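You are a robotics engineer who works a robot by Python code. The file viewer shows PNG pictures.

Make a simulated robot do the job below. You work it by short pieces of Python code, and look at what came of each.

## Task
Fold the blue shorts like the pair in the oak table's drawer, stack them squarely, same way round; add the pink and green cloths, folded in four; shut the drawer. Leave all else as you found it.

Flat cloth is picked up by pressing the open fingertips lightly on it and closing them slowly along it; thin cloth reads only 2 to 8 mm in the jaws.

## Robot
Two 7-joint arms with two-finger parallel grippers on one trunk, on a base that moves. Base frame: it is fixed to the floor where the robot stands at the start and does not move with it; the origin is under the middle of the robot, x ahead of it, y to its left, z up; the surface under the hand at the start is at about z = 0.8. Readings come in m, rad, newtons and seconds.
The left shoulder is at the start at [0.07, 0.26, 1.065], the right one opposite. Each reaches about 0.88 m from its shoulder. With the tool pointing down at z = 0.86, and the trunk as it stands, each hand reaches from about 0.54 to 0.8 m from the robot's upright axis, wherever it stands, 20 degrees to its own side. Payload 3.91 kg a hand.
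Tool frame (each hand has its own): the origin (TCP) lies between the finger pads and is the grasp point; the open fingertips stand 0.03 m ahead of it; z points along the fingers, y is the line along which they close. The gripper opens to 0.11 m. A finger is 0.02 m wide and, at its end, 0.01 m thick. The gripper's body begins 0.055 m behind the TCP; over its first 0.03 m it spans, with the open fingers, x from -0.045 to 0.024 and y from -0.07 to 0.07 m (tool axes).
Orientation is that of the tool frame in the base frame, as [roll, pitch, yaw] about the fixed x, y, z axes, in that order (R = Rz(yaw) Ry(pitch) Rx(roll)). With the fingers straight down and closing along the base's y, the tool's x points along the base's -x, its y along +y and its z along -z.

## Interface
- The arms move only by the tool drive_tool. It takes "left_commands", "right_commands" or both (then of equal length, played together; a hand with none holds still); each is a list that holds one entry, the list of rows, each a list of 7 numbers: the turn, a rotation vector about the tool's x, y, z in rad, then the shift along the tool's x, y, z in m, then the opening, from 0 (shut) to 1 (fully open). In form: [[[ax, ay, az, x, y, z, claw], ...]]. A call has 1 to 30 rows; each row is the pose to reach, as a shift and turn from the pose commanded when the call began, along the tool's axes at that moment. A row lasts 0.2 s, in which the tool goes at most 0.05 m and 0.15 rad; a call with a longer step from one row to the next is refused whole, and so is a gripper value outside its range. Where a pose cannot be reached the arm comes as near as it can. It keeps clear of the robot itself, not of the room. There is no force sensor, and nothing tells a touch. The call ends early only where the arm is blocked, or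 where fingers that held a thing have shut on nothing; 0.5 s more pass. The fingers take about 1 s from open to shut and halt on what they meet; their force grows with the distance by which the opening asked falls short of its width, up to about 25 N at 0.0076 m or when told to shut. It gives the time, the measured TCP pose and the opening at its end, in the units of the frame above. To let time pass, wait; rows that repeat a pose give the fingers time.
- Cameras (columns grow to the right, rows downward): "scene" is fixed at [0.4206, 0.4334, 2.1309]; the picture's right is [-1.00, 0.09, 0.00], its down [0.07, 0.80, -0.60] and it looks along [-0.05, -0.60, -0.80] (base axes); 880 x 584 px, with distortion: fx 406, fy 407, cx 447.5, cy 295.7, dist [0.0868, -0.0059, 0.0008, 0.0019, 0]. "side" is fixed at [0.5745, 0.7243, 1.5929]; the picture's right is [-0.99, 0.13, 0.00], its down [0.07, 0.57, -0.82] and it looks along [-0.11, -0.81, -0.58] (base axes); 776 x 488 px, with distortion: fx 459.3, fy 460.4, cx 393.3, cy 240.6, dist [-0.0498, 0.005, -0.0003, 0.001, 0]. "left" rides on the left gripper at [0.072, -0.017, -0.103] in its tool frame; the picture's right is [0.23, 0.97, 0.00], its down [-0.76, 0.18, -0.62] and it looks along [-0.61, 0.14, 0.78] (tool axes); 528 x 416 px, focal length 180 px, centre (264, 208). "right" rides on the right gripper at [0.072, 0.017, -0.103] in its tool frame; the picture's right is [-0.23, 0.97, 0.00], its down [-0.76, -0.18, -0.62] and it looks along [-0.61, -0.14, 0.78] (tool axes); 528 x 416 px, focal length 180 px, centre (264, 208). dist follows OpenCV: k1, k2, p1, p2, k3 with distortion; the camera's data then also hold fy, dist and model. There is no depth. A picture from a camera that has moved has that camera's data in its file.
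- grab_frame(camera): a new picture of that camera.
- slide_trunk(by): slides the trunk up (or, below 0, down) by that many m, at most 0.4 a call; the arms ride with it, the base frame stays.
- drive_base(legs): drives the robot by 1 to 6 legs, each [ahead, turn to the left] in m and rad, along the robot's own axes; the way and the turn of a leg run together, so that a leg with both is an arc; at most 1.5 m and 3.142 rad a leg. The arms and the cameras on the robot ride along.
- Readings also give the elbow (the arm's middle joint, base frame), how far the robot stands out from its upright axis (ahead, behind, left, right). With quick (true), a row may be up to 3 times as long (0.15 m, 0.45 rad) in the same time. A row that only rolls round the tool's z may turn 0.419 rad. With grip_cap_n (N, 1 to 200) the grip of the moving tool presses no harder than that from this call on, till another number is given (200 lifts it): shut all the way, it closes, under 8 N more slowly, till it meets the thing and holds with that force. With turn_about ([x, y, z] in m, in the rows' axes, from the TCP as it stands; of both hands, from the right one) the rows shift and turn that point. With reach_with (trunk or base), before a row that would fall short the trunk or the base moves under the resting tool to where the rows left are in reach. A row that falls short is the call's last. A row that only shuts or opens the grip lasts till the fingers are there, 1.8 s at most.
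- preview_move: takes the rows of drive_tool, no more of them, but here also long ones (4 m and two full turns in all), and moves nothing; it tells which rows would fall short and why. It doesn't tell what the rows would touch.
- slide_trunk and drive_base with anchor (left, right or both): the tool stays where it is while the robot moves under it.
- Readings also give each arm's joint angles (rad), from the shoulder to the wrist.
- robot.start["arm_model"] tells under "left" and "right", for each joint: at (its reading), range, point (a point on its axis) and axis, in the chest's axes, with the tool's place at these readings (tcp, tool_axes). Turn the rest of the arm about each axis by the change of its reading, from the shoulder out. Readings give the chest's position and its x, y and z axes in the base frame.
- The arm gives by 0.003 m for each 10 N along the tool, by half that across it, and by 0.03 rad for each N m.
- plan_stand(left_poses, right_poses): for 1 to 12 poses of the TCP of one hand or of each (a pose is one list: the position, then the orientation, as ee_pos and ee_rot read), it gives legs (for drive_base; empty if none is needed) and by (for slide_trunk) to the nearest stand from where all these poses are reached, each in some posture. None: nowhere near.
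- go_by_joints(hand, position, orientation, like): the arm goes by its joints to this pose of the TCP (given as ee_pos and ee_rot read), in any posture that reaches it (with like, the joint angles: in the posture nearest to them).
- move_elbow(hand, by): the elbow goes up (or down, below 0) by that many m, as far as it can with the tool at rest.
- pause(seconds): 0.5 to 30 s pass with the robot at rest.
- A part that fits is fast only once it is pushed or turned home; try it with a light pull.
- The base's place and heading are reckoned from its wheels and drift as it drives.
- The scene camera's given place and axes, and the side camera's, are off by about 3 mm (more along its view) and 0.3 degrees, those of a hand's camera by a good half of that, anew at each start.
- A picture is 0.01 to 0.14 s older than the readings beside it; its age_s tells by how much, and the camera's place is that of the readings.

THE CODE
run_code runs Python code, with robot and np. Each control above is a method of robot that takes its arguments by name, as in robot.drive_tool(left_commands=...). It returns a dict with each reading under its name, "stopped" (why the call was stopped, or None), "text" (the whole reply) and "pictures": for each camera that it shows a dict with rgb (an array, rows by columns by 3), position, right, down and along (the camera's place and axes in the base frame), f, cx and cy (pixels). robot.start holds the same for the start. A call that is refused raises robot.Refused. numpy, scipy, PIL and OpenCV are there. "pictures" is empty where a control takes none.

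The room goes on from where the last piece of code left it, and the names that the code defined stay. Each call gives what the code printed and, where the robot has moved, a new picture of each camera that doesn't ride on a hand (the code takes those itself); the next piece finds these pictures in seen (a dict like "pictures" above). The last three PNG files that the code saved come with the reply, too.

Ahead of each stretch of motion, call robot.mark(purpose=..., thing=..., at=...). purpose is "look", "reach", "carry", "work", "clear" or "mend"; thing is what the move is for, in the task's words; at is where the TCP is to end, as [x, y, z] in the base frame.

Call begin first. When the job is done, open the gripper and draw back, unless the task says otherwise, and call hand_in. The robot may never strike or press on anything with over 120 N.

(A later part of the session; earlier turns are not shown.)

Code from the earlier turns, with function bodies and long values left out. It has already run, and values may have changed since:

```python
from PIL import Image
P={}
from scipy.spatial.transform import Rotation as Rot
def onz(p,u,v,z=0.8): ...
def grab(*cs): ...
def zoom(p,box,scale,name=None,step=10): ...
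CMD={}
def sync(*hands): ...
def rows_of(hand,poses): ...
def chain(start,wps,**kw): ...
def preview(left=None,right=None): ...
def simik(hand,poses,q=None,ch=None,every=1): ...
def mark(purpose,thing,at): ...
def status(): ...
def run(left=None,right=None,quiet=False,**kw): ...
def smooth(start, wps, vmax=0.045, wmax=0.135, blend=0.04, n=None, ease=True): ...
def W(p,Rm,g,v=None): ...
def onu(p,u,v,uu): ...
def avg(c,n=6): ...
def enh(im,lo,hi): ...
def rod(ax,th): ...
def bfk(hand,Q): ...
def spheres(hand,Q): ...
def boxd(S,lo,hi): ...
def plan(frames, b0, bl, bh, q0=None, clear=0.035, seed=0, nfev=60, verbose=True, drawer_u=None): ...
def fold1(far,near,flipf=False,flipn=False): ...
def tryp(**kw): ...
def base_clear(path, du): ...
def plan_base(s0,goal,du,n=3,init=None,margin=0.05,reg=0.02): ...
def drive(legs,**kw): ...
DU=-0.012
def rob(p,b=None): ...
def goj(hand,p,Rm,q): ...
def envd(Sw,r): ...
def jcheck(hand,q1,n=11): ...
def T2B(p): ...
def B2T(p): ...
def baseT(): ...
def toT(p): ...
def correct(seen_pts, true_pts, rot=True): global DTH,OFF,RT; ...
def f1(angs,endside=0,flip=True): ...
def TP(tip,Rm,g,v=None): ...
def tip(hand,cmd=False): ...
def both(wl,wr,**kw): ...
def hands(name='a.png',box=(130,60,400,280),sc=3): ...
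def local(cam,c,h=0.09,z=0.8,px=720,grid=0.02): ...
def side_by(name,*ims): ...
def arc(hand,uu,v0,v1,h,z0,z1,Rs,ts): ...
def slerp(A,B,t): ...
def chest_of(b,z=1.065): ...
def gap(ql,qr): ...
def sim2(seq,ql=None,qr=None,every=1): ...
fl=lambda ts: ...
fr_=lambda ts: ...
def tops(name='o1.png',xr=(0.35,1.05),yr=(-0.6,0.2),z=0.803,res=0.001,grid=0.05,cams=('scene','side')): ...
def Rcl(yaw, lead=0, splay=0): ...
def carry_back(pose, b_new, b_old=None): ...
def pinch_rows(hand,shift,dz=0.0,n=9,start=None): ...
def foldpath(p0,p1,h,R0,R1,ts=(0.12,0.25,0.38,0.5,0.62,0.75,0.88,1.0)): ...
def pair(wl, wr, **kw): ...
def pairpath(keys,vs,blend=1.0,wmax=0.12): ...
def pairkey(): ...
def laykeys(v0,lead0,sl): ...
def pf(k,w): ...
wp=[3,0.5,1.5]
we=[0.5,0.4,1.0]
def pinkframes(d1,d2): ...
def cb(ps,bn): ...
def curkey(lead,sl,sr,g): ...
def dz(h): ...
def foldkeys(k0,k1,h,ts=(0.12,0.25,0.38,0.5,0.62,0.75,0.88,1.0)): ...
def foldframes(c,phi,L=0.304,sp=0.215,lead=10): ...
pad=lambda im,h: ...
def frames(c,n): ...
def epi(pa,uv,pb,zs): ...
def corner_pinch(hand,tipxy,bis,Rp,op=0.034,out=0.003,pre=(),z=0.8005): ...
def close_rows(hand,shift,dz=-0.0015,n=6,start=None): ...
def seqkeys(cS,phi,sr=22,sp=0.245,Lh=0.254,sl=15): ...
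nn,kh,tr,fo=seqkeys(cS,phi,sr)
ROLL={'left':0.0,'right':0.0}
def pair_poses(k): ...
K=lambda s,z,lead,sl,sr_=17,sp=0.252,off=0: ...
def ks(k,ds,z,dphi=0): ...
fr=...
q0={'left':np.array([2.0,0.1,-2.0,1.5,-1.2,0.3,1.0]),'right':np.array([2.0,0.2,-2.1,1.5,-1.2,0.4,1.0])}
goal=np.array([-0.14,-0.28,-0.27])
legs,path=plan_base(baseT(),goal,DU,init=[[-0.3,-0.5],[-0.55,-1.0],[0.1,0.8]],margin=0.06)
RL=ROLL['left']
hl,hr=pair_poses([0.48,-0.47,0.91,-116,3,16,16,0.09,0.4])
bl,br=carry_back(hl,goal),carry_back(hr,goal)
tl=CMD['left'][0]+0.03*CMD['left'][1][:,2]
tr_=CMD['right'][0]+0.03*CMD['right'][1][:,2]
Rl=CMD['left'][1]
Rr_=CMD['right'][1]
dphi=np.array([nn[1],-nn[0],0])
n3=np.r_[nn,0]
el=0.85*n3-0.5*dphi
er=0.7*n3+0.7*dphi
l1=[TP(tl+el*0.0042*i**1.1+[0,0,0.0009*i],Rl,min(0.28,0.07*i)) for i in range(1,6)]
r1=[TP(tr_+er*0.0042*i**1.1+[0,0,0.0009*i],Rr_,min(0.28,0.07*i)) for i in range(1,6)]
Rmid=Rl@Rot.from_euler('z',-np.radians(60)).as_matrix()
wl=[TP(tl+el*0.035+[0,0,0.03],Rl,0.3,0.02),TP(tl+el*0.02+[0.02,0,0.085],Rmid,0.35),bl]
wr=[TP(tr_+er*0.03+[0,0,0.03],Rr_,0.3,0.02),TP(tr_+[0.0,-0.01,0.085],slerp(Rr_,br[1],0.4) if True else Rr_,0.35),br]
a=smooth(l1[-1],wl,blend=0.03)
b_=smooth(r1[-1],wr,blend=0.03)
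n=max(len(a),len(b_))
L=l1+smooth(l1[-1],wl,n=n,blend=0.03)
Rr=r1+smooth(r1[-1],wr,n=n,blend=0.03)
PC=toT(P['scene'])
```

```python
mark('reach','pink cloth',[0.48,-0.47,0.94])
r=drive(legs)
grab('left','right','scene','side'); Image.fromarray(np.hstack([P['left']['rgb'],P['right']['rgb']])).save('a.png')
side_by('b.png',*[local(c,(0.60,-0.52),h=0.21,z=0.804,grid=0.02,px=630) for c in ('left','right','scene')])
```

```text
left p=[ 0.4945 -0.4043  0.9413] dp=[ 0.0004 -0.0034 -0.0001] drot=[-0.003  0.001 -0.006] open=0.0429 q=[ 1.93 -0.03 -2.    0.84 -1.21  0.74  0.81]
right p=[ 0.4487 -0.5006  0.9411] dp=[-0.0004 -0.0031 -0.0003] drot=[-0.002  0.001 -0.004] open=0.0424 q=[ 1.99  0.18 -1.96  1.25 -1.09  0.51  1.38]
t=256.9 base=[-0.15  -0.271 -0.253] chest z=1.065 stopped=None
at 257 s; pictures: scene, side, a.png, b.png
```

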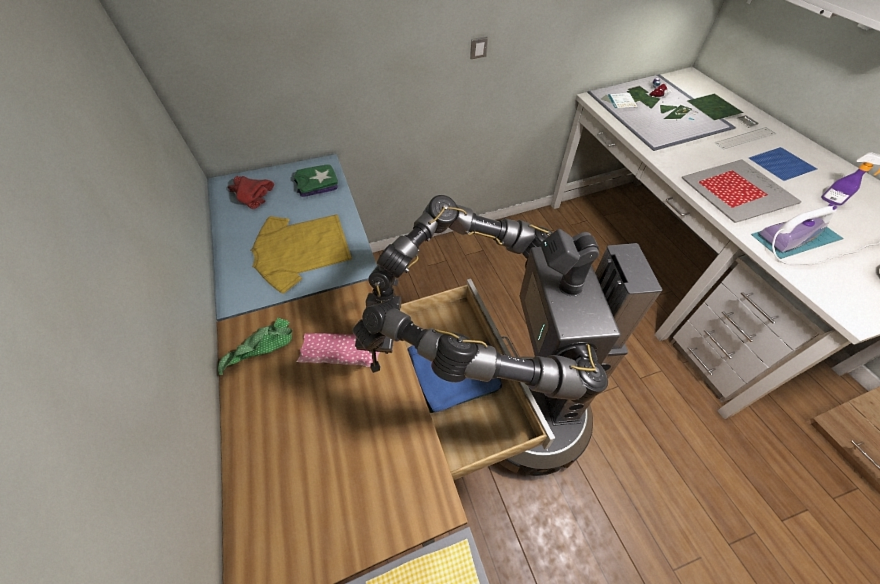

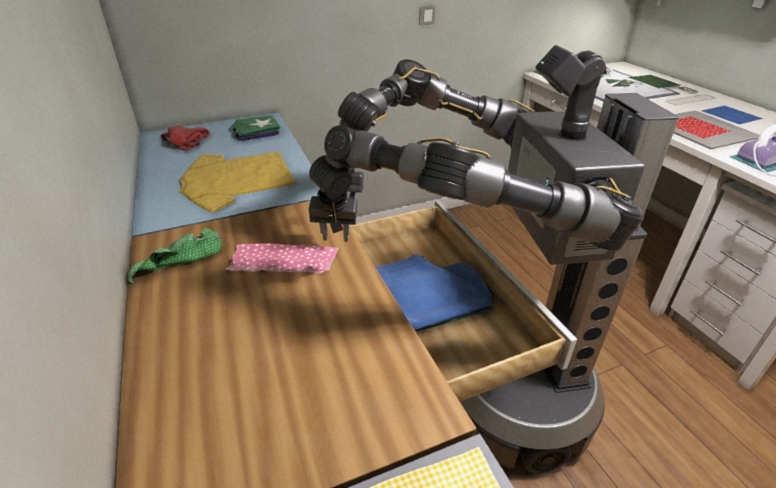

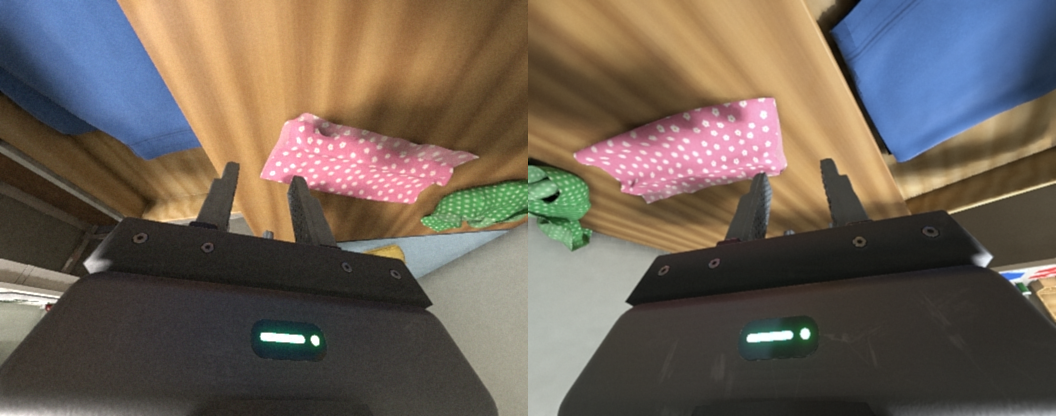

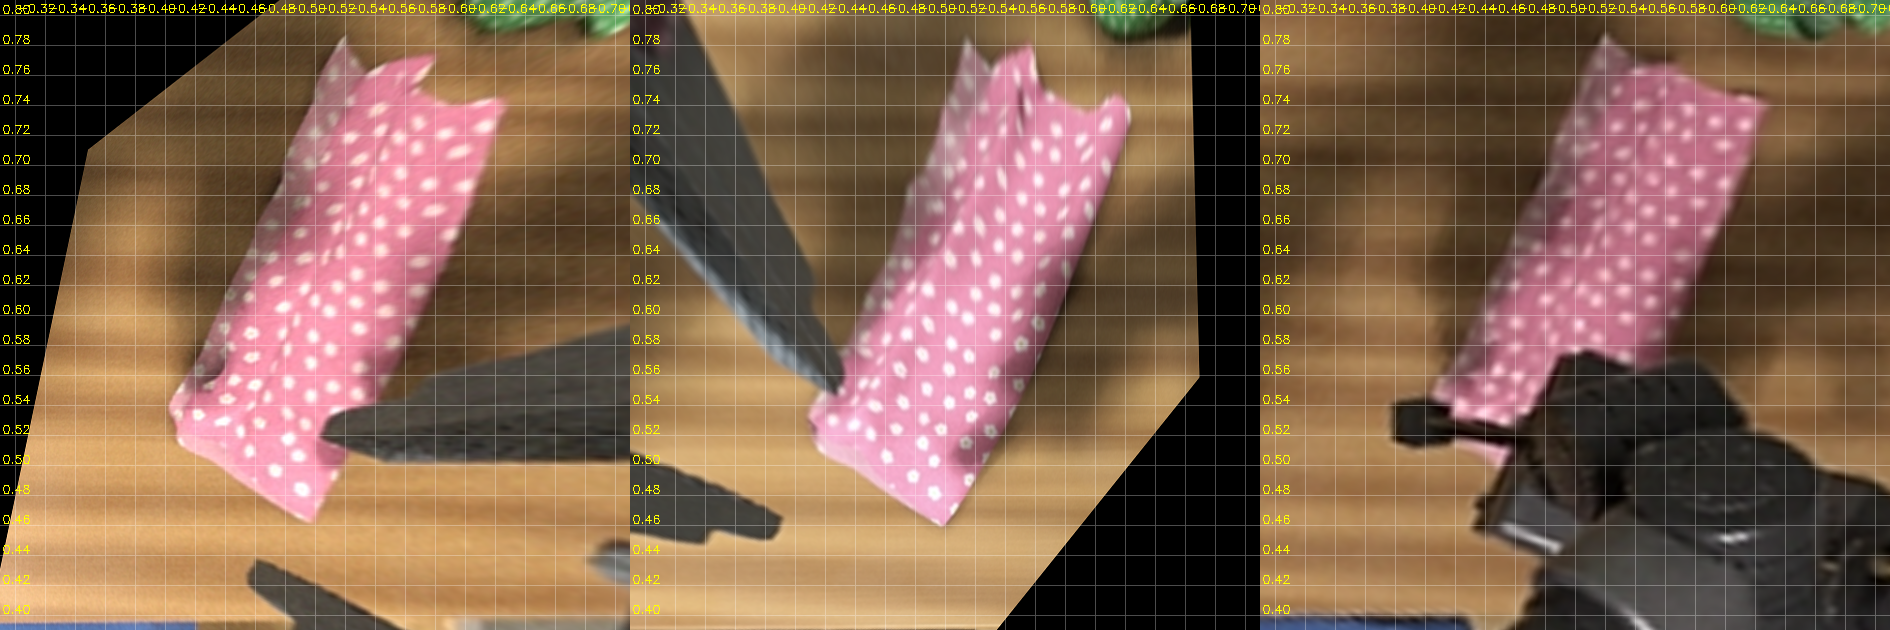

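```python
sync()
correct([[0.461,-0.519],[0.786,-0.538]],[[0.468,-0.523],[0.787,-0.542]],rot=False)
for c in ('left','right'): P[c]=avg(c,5)
side_by('b.png',*[enh(local(c,(0.515,-0.48),h=0.075,z=0.804,grid=0.02,px=750),40,255) for c in ('left','right')])
Image.fromarray(np.hstack([enh(zoom(P['left'],(250,100,370,200),7,None,20),40,255),enh(zoom(P['right'],(170,85,290,185),7,None,20),40,255)])).save('a.png')
```

```text
turn 0.0000 shift at points [ 0.004 -0.004] resid [[-0.003, 0.0], [0.003, 0.0]]
at 257 s; pictures: b.png, a.png
```

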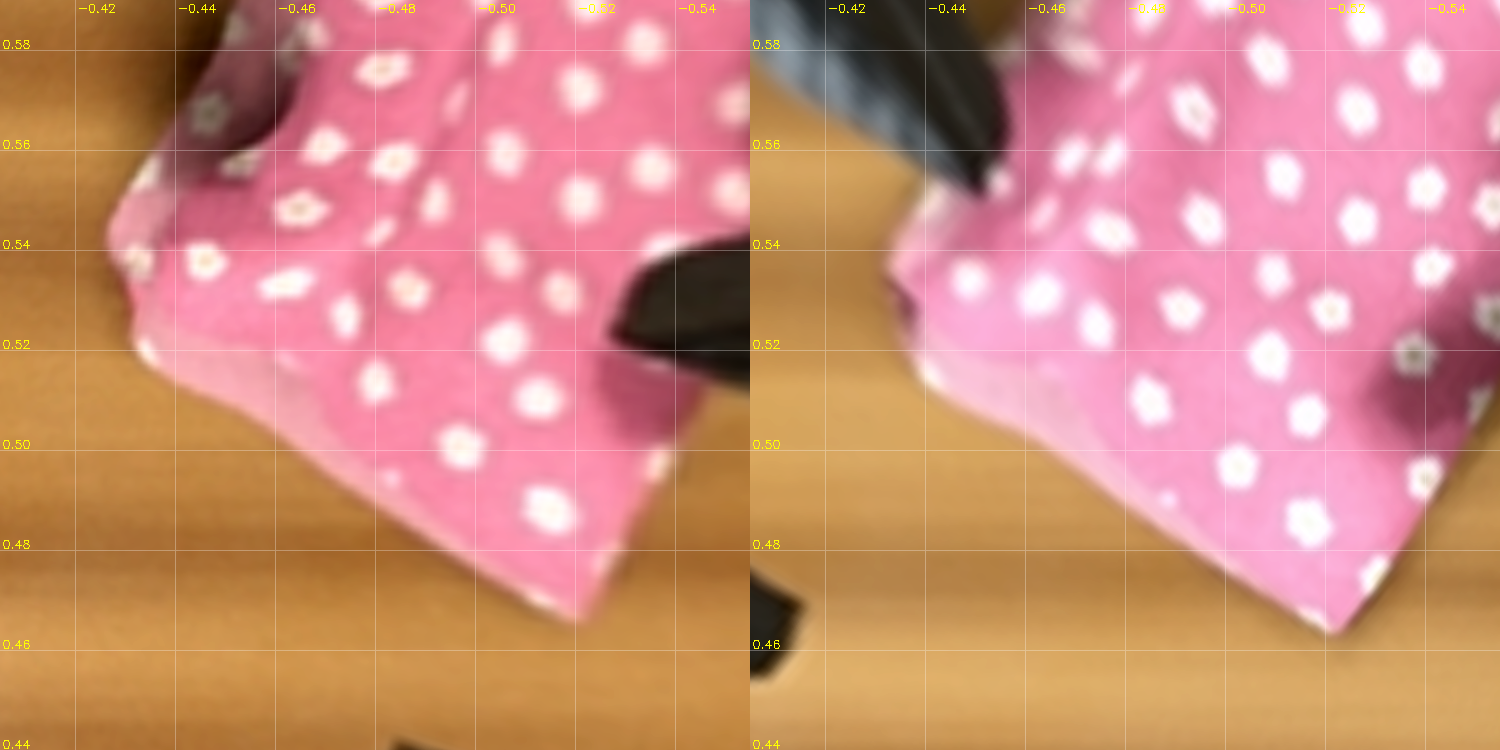

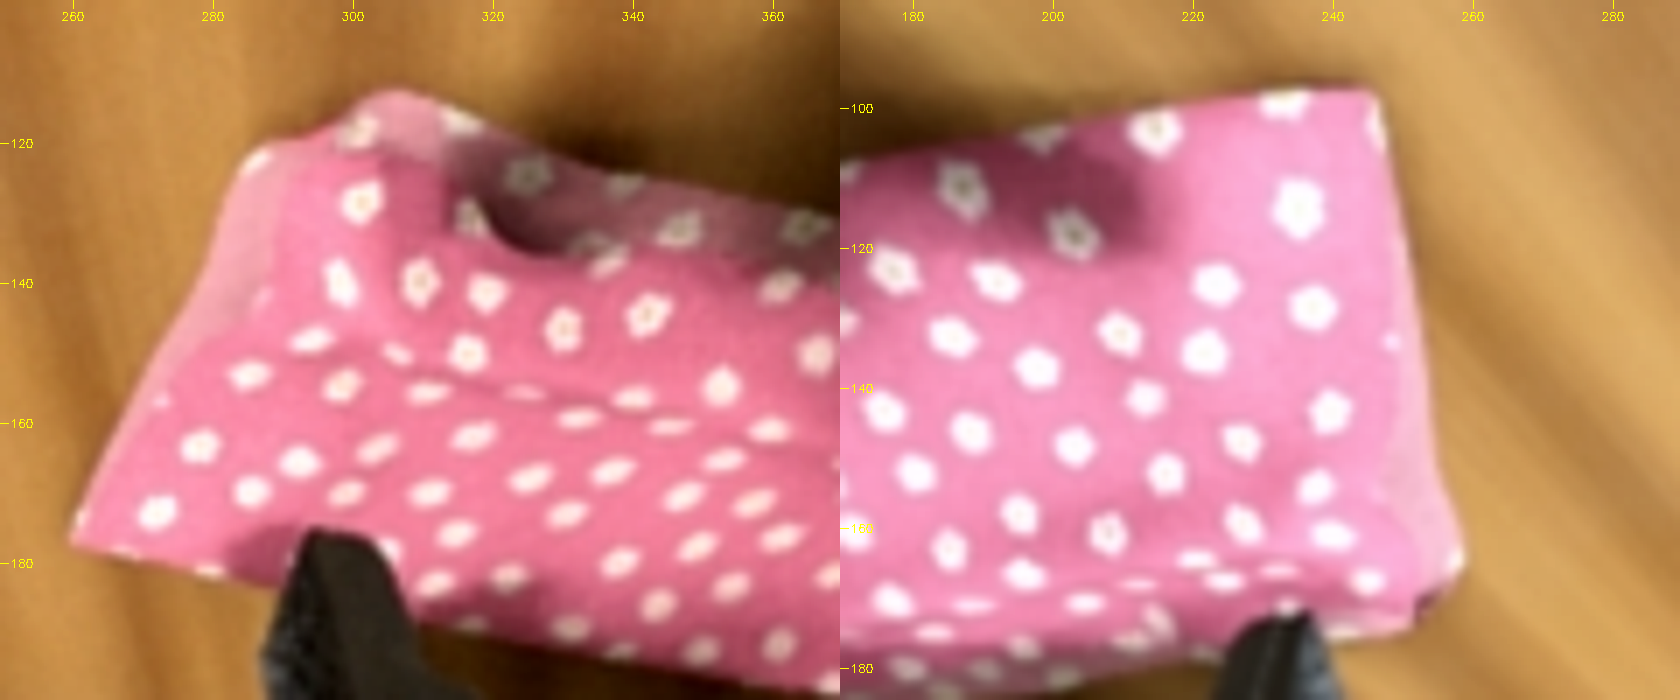

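```python
ph=-121; g=0.045/0.11; din=np.array([np.cos(np.radians(ph+90)),np.sin(np.radians(ph+90)),0])
kp=[0.506,-0.4905,0.8005,ph,2,26,26,0.055,g]
def kz(k,z,**kw):
    k=list(k); k[2]=z
    for n_,v in kw.items(): k[['u','v','z','phi','lead','sl','sr','sp','g'].index(n_)]=v
    return k
h1=pair_poses(kz(kp,0.84,sp=0.06)); h2=pair_poses(kz(kp,0.812)); h3=pair_poses(kp)
L,Rr=both([h1[0],h2[0]+[0.02],h3[0]+[0.008]],[h1[1],h2[1]+[0.02],h3[1]+[0.008]],vmax=0.03,blend=0.02)
mark('reach','pink cloth',L[-1][0])
if tryp(left=L,right=Rr):
    run(left=L,right=Rr); print(tip('left'),dz('left'),tip('right'),dz('right'))
    grab('left','right'); hands('a.png',(160,80,370,240),4)
```

```text
8 every row is in reach
left p=[ 0.5263 -0.4546  0.8323] dp=[0.0003 0.0005 0.0007] drot=[-0.003 -0.004  0.   ] open=0.0429 q=[ 1.66 -0.22 -2.4   0.41 -0.7   1.15  0.91]
right p=[ 0.4845 -0.5248  0.8321] dp=[ 0.0003 -0.      0.0005] drot=[0.002 0.002 0.003] open=0.0454 q=[ 1.73  0.27 -1.92  1.2  -0.88  0.35  1.36]
t=259.0 base=[-0.146 -0.275 -0.253] chest z=1.065 stopped=None
[ 0.5206 -0.4665  0.8054] 0.0006880783479809027 [ 0.492  -0.514   0.8052] 0.00048807834798081373
at 259 s; pictures: scene, side, a.png
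```

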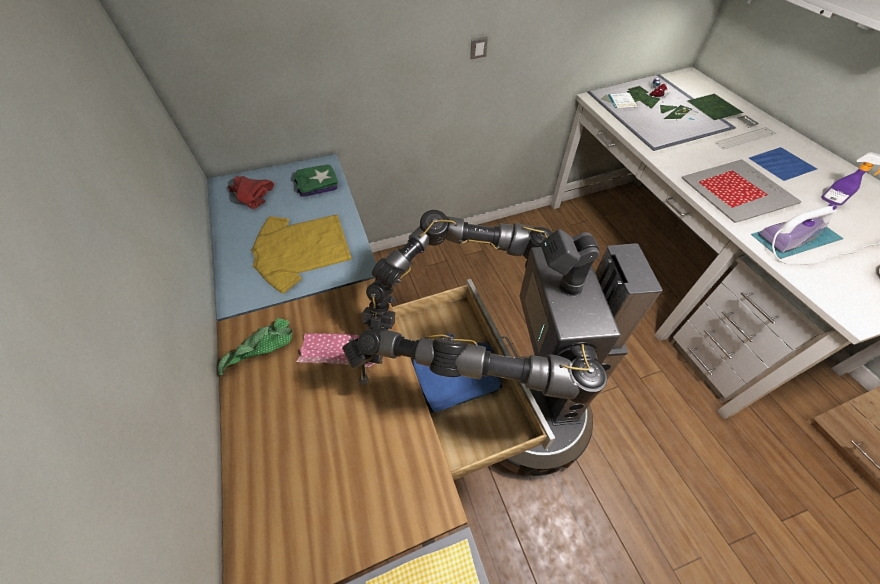

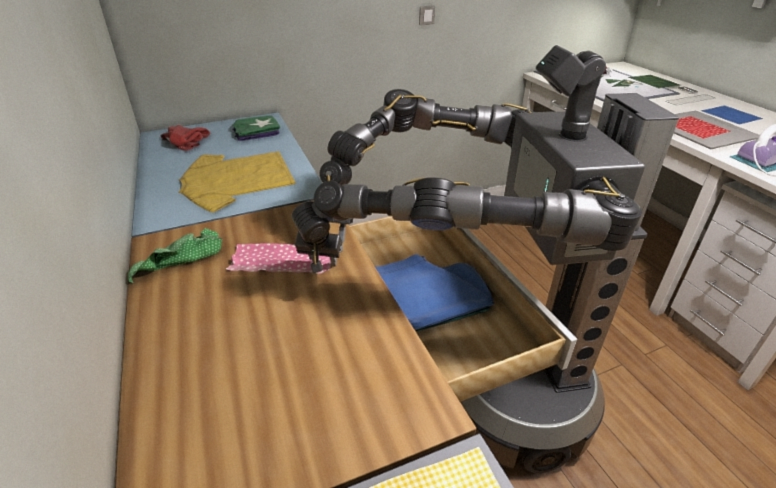

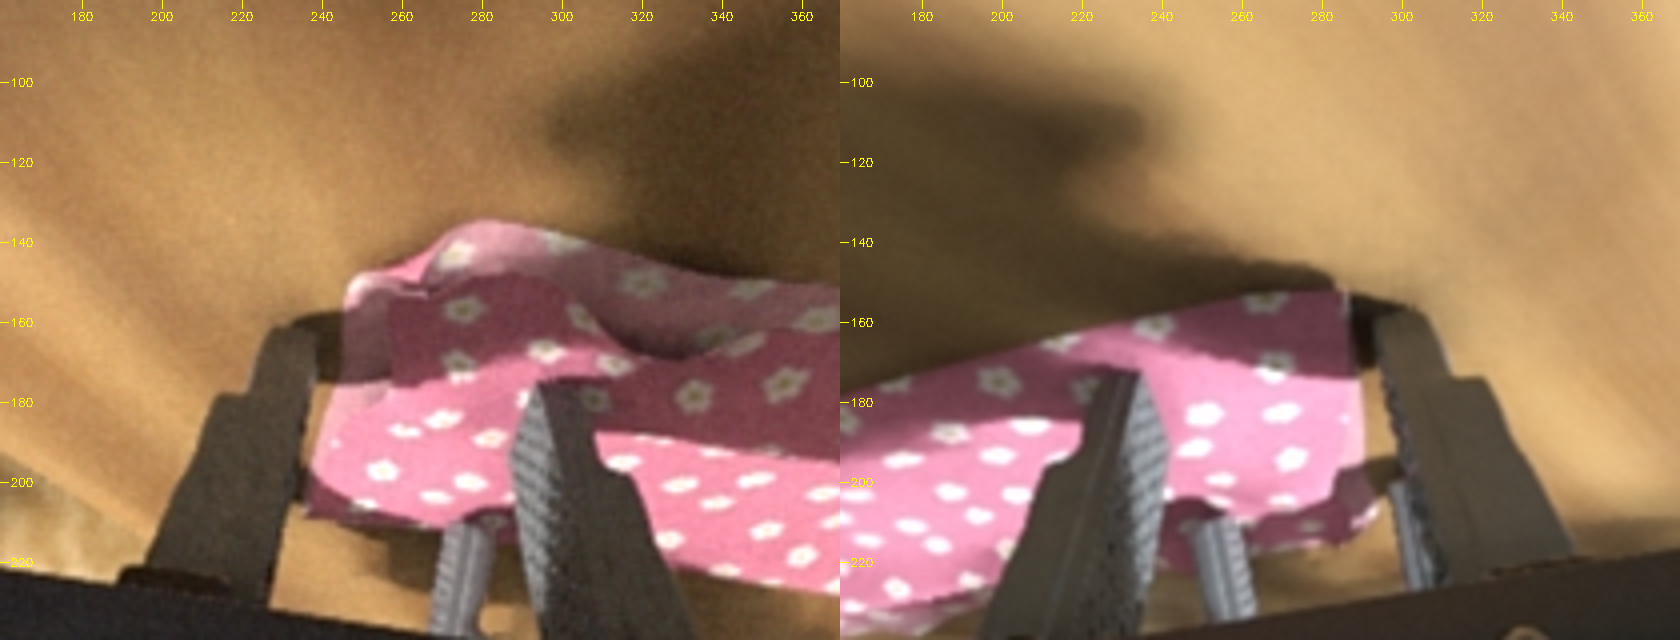

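```python
L=close_rows('left',din*0.25*0.045,dz=-0.0022,n=7); Rr=close_rows('right',din*0.25*0.045,dz=-0.0022,n=7)
if tryp(left=L,right=Rr):
    run(left=L,right=Rr); print(tip('left'),dz('left'),tip('right'),dz('right'))
    grab('left','right'); hands('a.png',(160,80,370,240),4)
```

```text
9 every row is in reach
left p=[ 0.5348 -0.4601  0.8325] dp=[-0.0009  0.0008  0.0031] drot=[-0.006 -0.003 -0.001] open=0.0067 q=[ 1.64 -0.23 -2.52  0.36 -0.46  1.23  1.12]
right p=[ 0.4928 -0.5298  0.8325] dp=[-0.001   0.0008  0.0031] drot=[0.003 0.001 0.003] open=0.0067 q=[ 1.73  0.25 -1.93  1.14 -0.88  0.39  1.33]
t=260.9 base=[-0.146 -0.275 -0.253] chest z=1.064 stopped=None
[ 0.529  -0.472   0.8056] 0.0030880783479808604 [ 0.5004 -0.5189  0.8056] 0.0030880783479808604
at 261 s; pictures: scene, side, a.png
```

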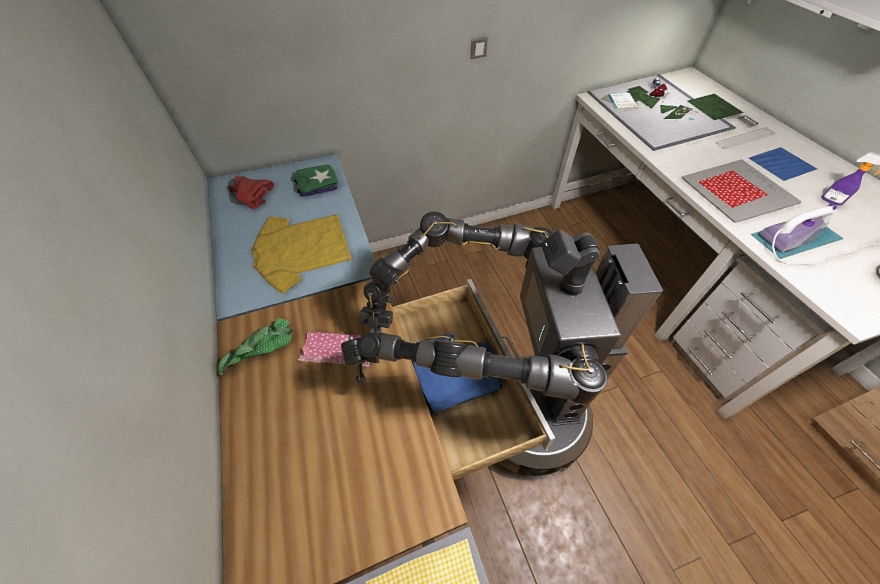

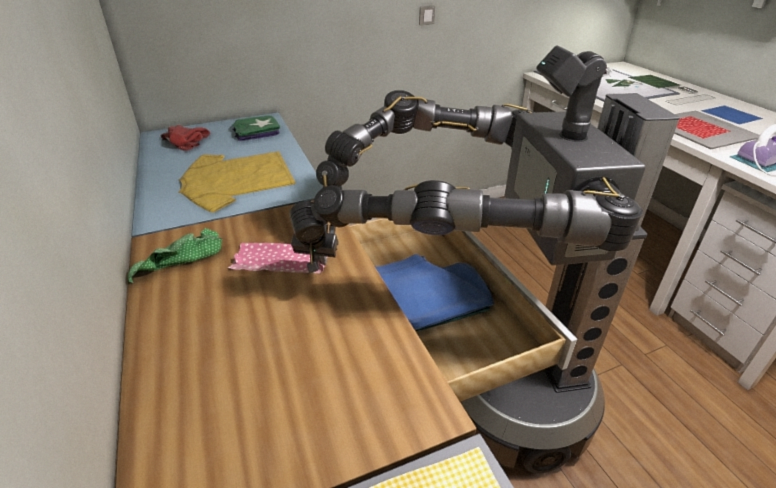

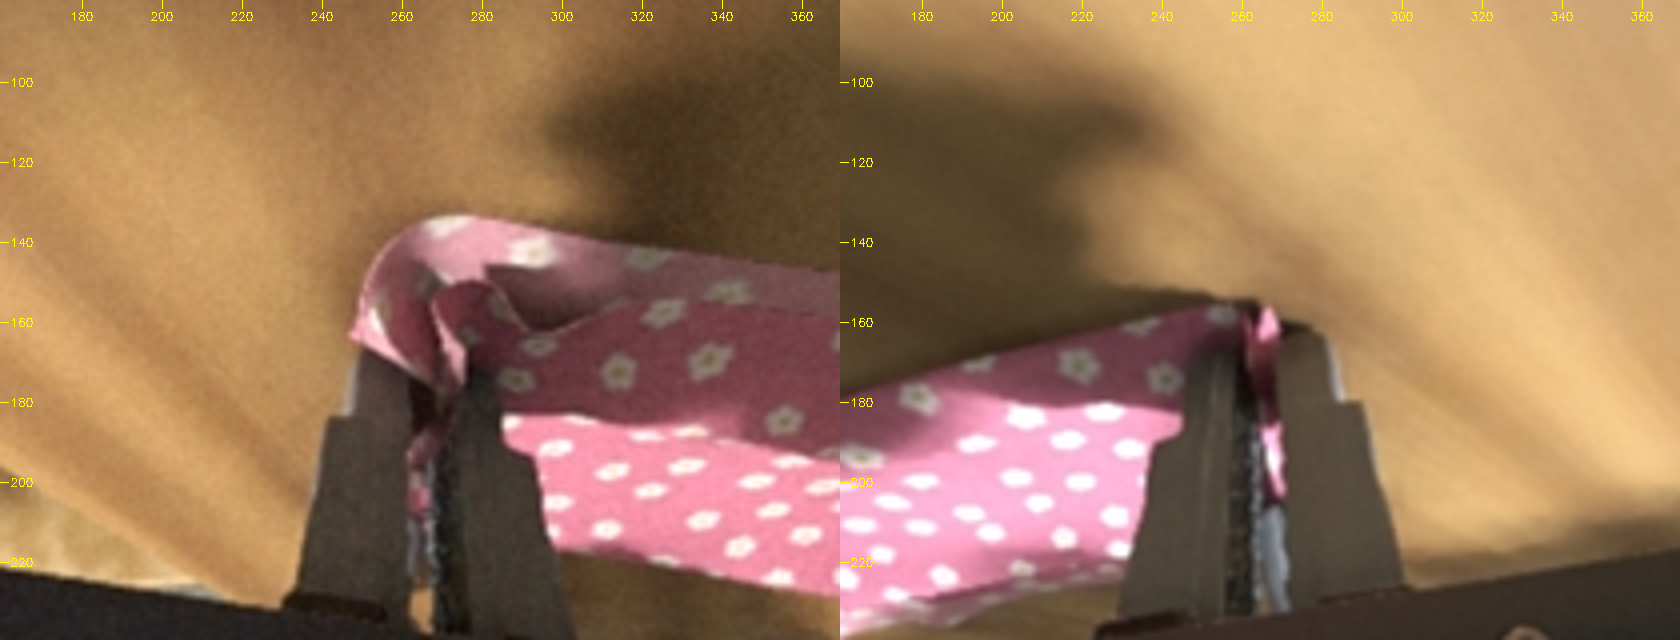

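```python
up=lambda h,dz_:[[CMD[h][0]+[0,0,dz_],CMD[h][1],0.0]]
L=up('left',0.0015)*3; Rr=up('right',0.0015)*3
run(left=L,right=Rr); print(tip('left'),dz('left'),tip('right'),dz('right'))
grab('left','right'); hands('a.png',(160,80,370,240),4)
```

```text
left p=[ 0.5357 -0.4602  0.8326] dp=[0.     0.0007 0.0017] drot=[-0.002  0.003  0.   ] open=0.0023 q=[ 1.63 -0.23 -2.54  0.33 -0.44  1.25  1.14]
right p=[ 0.4932 -0.5299  0.8325] dp=[-0.0006  0.0007  0.0016] drot=[0.003 0.004 0.004] open=0.0061 q=[ 1.73  0.25 -1.93  1.14 -0.88  0.39  1.33]
t=261.7 base=[-0.146 -0.275 -0.253] chest z=1.064 stopped=None
[ 0.5297 -0.4721  0.8057] 0.0016880783479809036 [ 0.5008 -0.5191  0.8056] 0.0015880783479809146
at 262 s; pictures: scene, side, a.png
```

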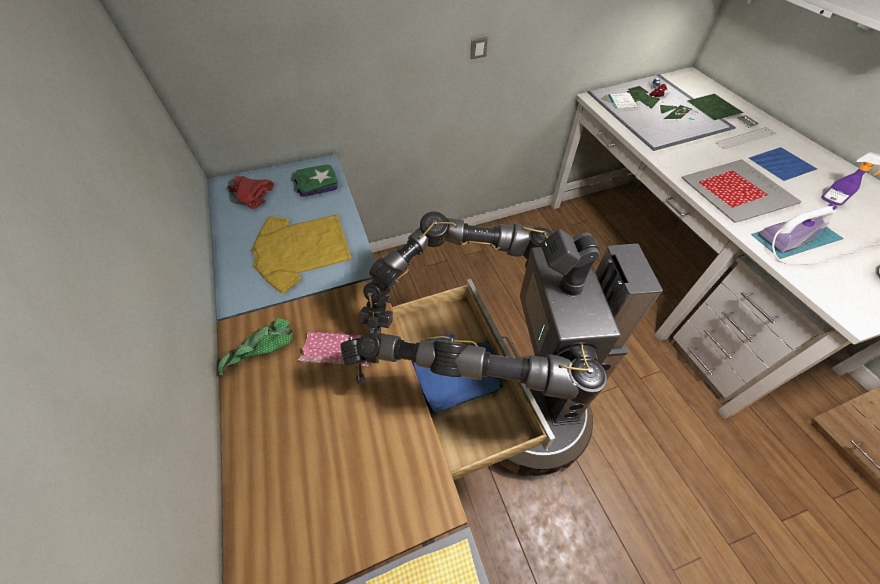

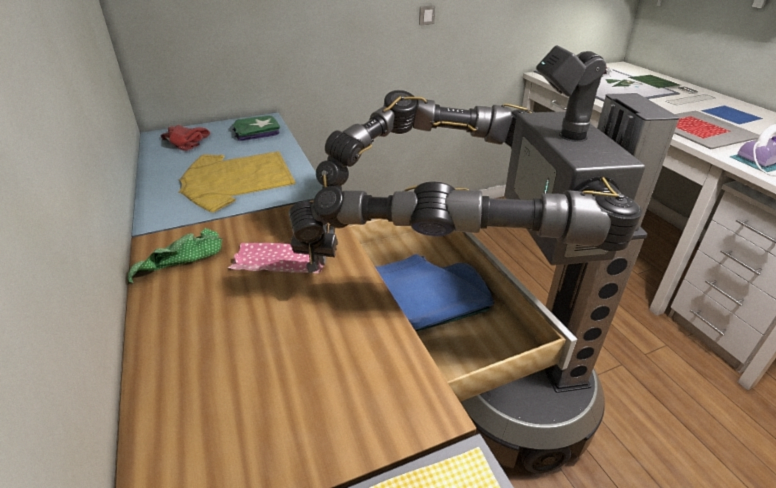

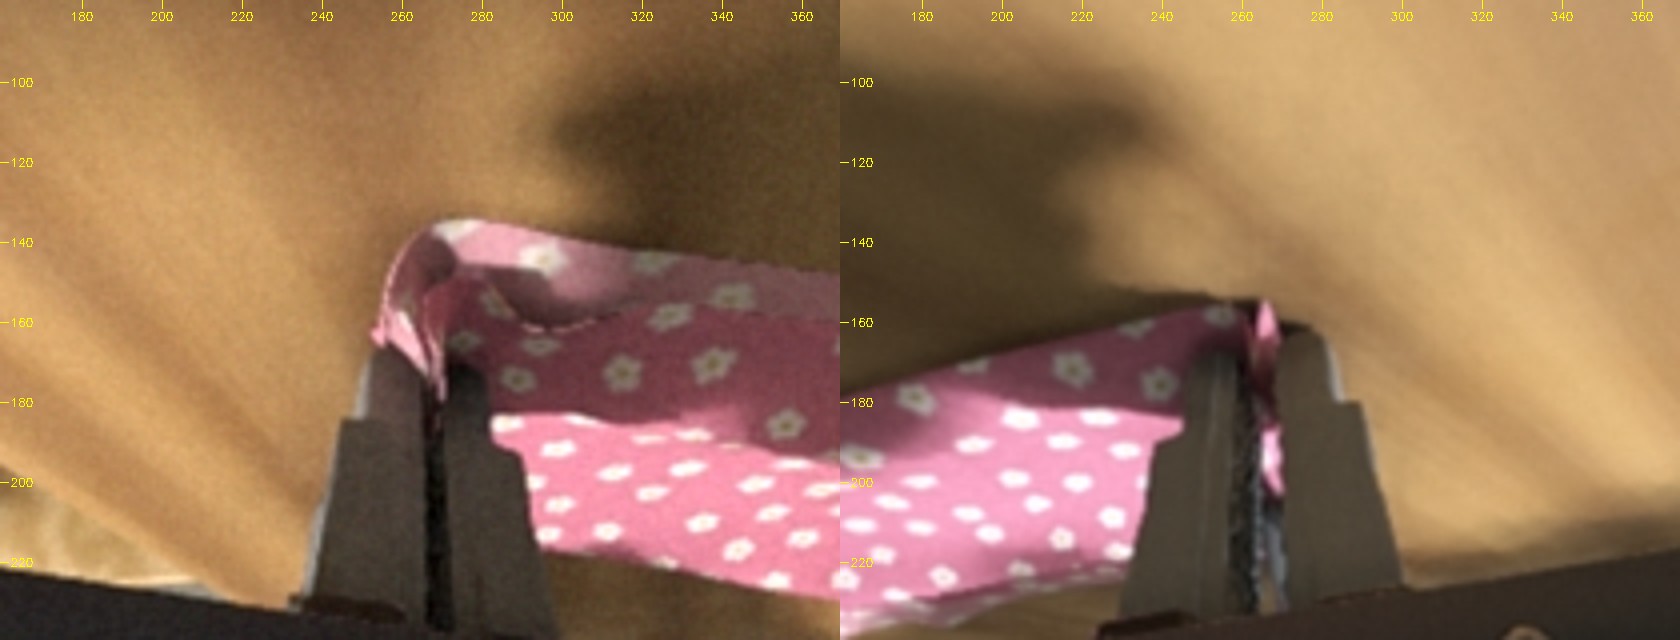

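```python
L=up('left',0.0018)*3; Rr=up('right',0.0018)*3
run(left=L,right=Rr); print(tip('left'),dz('left'),tip('right'),dz('right'))
grab('left','right'); hands('a.png',(160,80,370,240),4)
k0=curkey(2,26,26,0); k0[2]-=0.0042; print(np.round(k0,4))
ca=[k0,kz(k0,0.90,lead=8),[0.55,-0.48,1.02,-112,22,26,26,0.056,0],[0.50,-0.44,1.095,-102,30,26,26,0.056,0],[0.37,-0.37,1.075,-91,28,26,26,0.056,0],[0.33,-0.36,1.0,-90,25,26,26,0.056,0]]
L,Rr=pairpath(ca,0.032)
la=[ca[-1],[0.325,-0.36,0.975,-90,24,26,26,0.056,0],[0.23,-0.36,0.90,-90,15,26,26,0.056,0],[0.13,-0.36,0.80,-90,5,26,26,0.056,0],[0.2,-0.36,0.82,-90,5,26,26,0.056,0],[0.29,-0.36,0.725,-90,5,26,26,0.056,0]]
L2,R2=pairpath(la,0.032)
print(len(L),len(L2),tryp(left=L[::2]+L2[::2]+[L2[-1]],right=Rr[::2]+R2[::2]+[R2[-1]]))
```

```text
left p=[ 0.5358 -0.4605  0.8327] dp=[ 0.0002  0.0005 -0.    ] drot=[-0.001  0.004 -0.001] open=0.0023 q=[ 1.64 -0.23 -2.53  0.34 -0.44  1.25  1.13]
right p=[ 0.494  -0.5303  0.8329] dp=[0.0002 0.0003 0.0002] drot=[-0.001 -0.006  0.002] open=0.0027 q=[ 1.73  0.26 -1.93  1.15 -0.88  0.38  1.33]
t=262.6 base=[-0.146 -0.275 -0.253] chest z=1.064 stopped=None
[ 0.5298 -0.4723  0.8058] -1.1921652019131201e-05 [ 0.5018 -0.5196  0.806 ] 0.00018807834798084677
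[   0.5158   -0.4959    0.8017 -120.6999    2.       26.       26.
    0.055     0.    ]
20 left hand would fall short: row 14, 15, 16, 17 (row 14: joint 3, 4 at its end (1 is at the shoulder); short by 0.052 m and 0.052 rad; another posture of the arm reaches the last pose; with reach_with the robot looks for a place from which the rows are in reach)
20 18 False
at 263 s; pictures: scene, side, a.png
```

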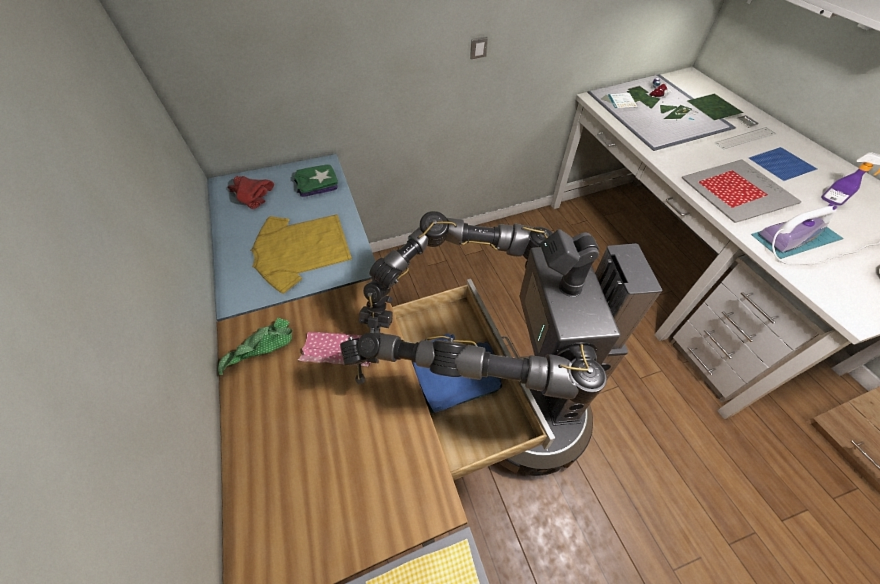

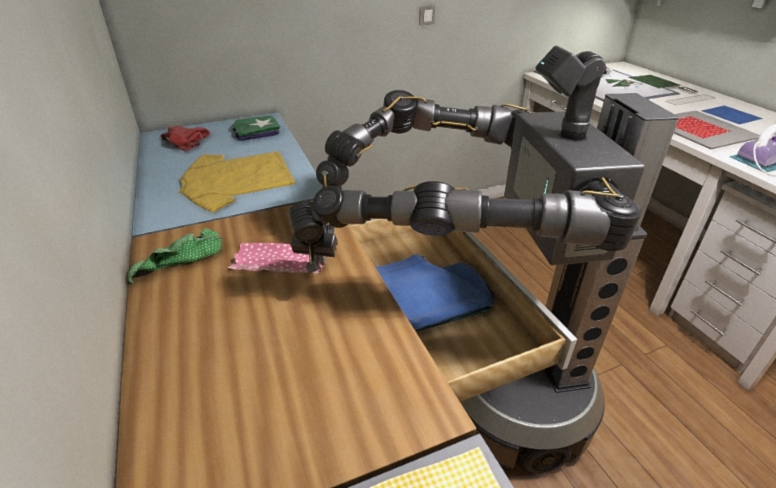

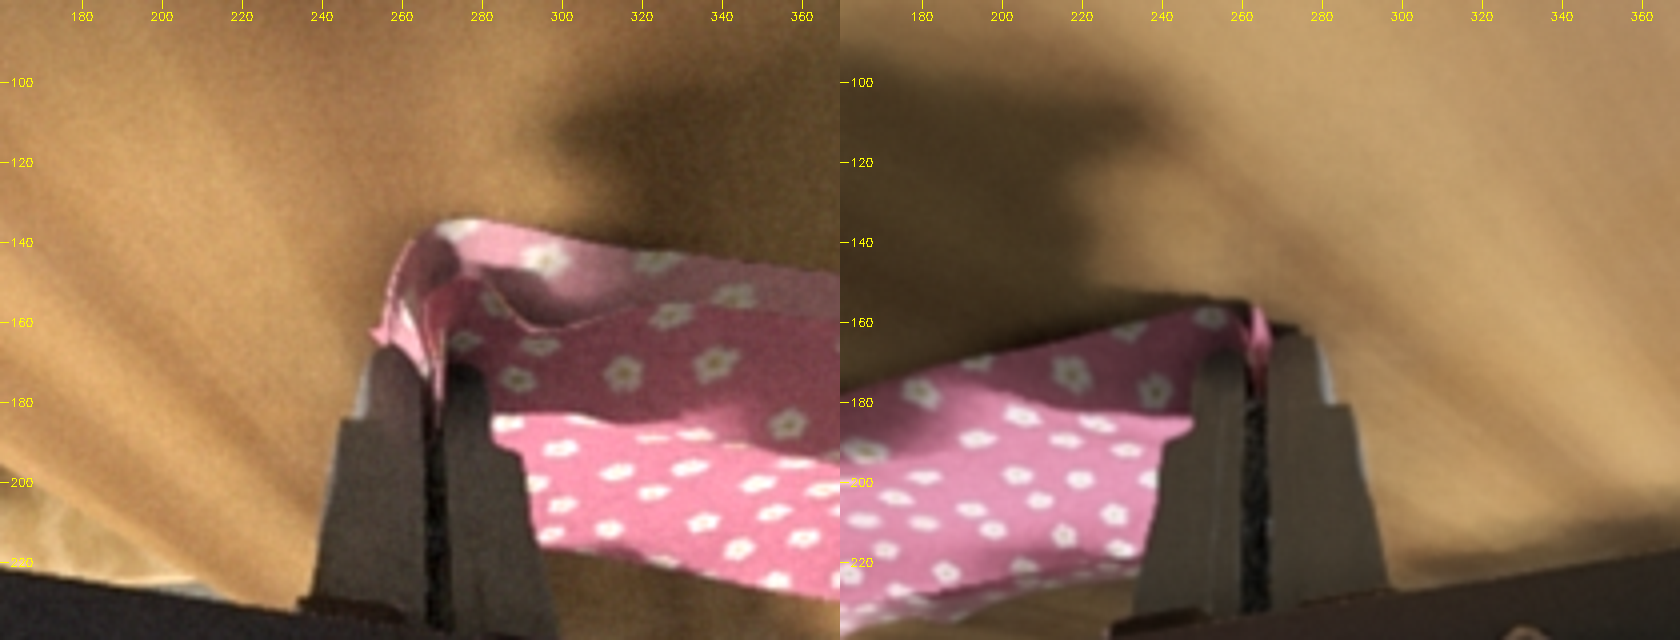

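```python
for l0,l1_,l2,sl in ((12,-5,-15,24),(5,-10,-20,22)):
    ca=[k0,kz(k0,0.90,lead=8),[0.55,-0.48,1.02,-112,22,26,26,0.056,0],[0.50,-0.44,1.095,-102,28,26,26,0.056,0],[0.37,-0.37,1.075,-91,l0+6,sl,26,0.056,0],[0.33,-0.36,1.0,-90,l0,sl,26,0.056,0]]
    L,Rr=pairpath(ca,0.032)
    la=[ca[-1],[0.325,-0.36,0.975,-90,l0,sl,26,0.056,0],[0.23,-0.36,0.90,-90,l1_,sl,26,0.056,0],[0.13,-0.36,0.80,-90,l2,sl,26,0.056,0],[0.2,-0.36,0.82,-90,l1_,sl,26,0.056,0],[0.29,-0.36,0.725,-90,0,sl,26,0.056,0]]
    L2,R2=pairpath(la,0.032)
    print(len(L),len(L2),tryp(left=L[::2]+L2[::2]+[L2[-1]],right=Rr[::2]+R2[::2]+[R2[-1]]))
```

```text
20 every row is in reach
20 17 True
20 every row is in reach
20 17 True
at 263 s; pictures: scene, side
```

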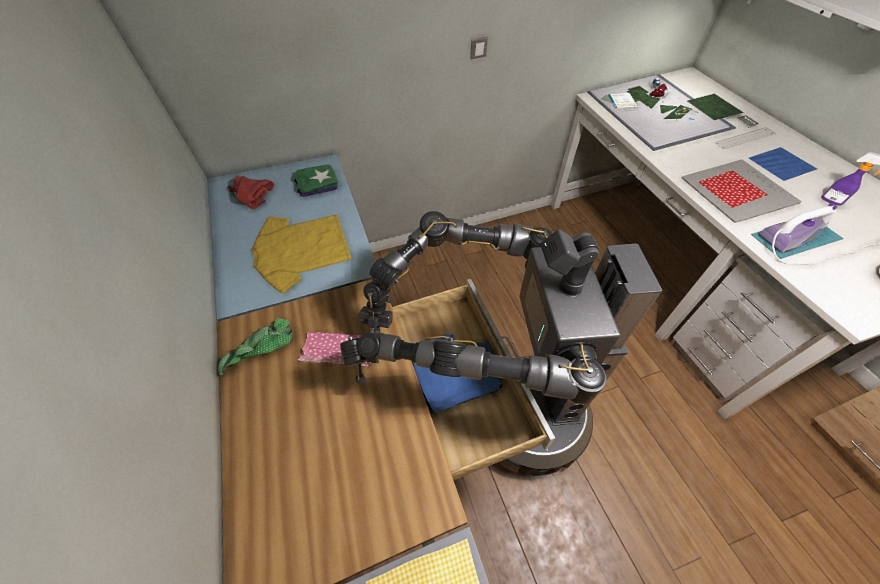

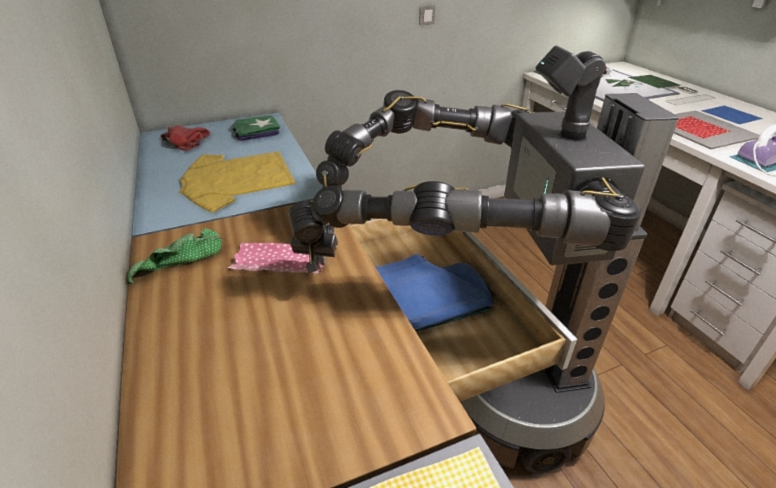

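```python
l0,sl=12,24
ca=[k0,kz(k0,0.90,lead=8),[0.55,-0.48,1.02,-112,22,26,26,0.056,0],[0.50,-0.44,1.10,-102,28,26,26,0.056,0],[0.37,-0.37,1.085,-91,l0+6,sl,26,0.056,0],[0.335,-0.36,1.015,-90,l0,sl,26,0.056,0]]
L,Rr=pairpath(ca,0.03)
mark('carry','pink cloth',L[-1][0])
if tryp(left=L,right=Rr):
    run(left=L,right=Rr)
    grab('left','right','side','scene'); Image.fromarray(np.hstack([P['left']['rgb'],P['right']['rgb']])).save('a.png')
    Image.fromarray(np.hstack([zoom(P['side'],(340,160,490,340),5,None,20),zoom(P['scene'],(370,290,520,440),6,None,20)])).save('b.png')
```

```text
21 every row is in reach
left p=[ 0.3286 -0.3197  1.0454] dp=[-0.0002  0.0003 -0.0003] drot=[-0.    -0.002 -0.001] open=0.0021 q=[ 2.31  0.45 -1.76  2.11 -1.02  0.27  2.11]
right p=[ 0.3288 -0.3996  1.0457] dp=[0.0001 0.0012 0.0002] drot=[-0.002  0.002 -0.002] open=0.0027 q=[ 2.14  0.33 -1.66  1.82 -0.99  0.43  1.53]
t=267.2 base=[-0.146 -0.275 -0.253] chest z=1.065 stopped=None
at 268 s; pictures: scene, side, a.png, b.png
```

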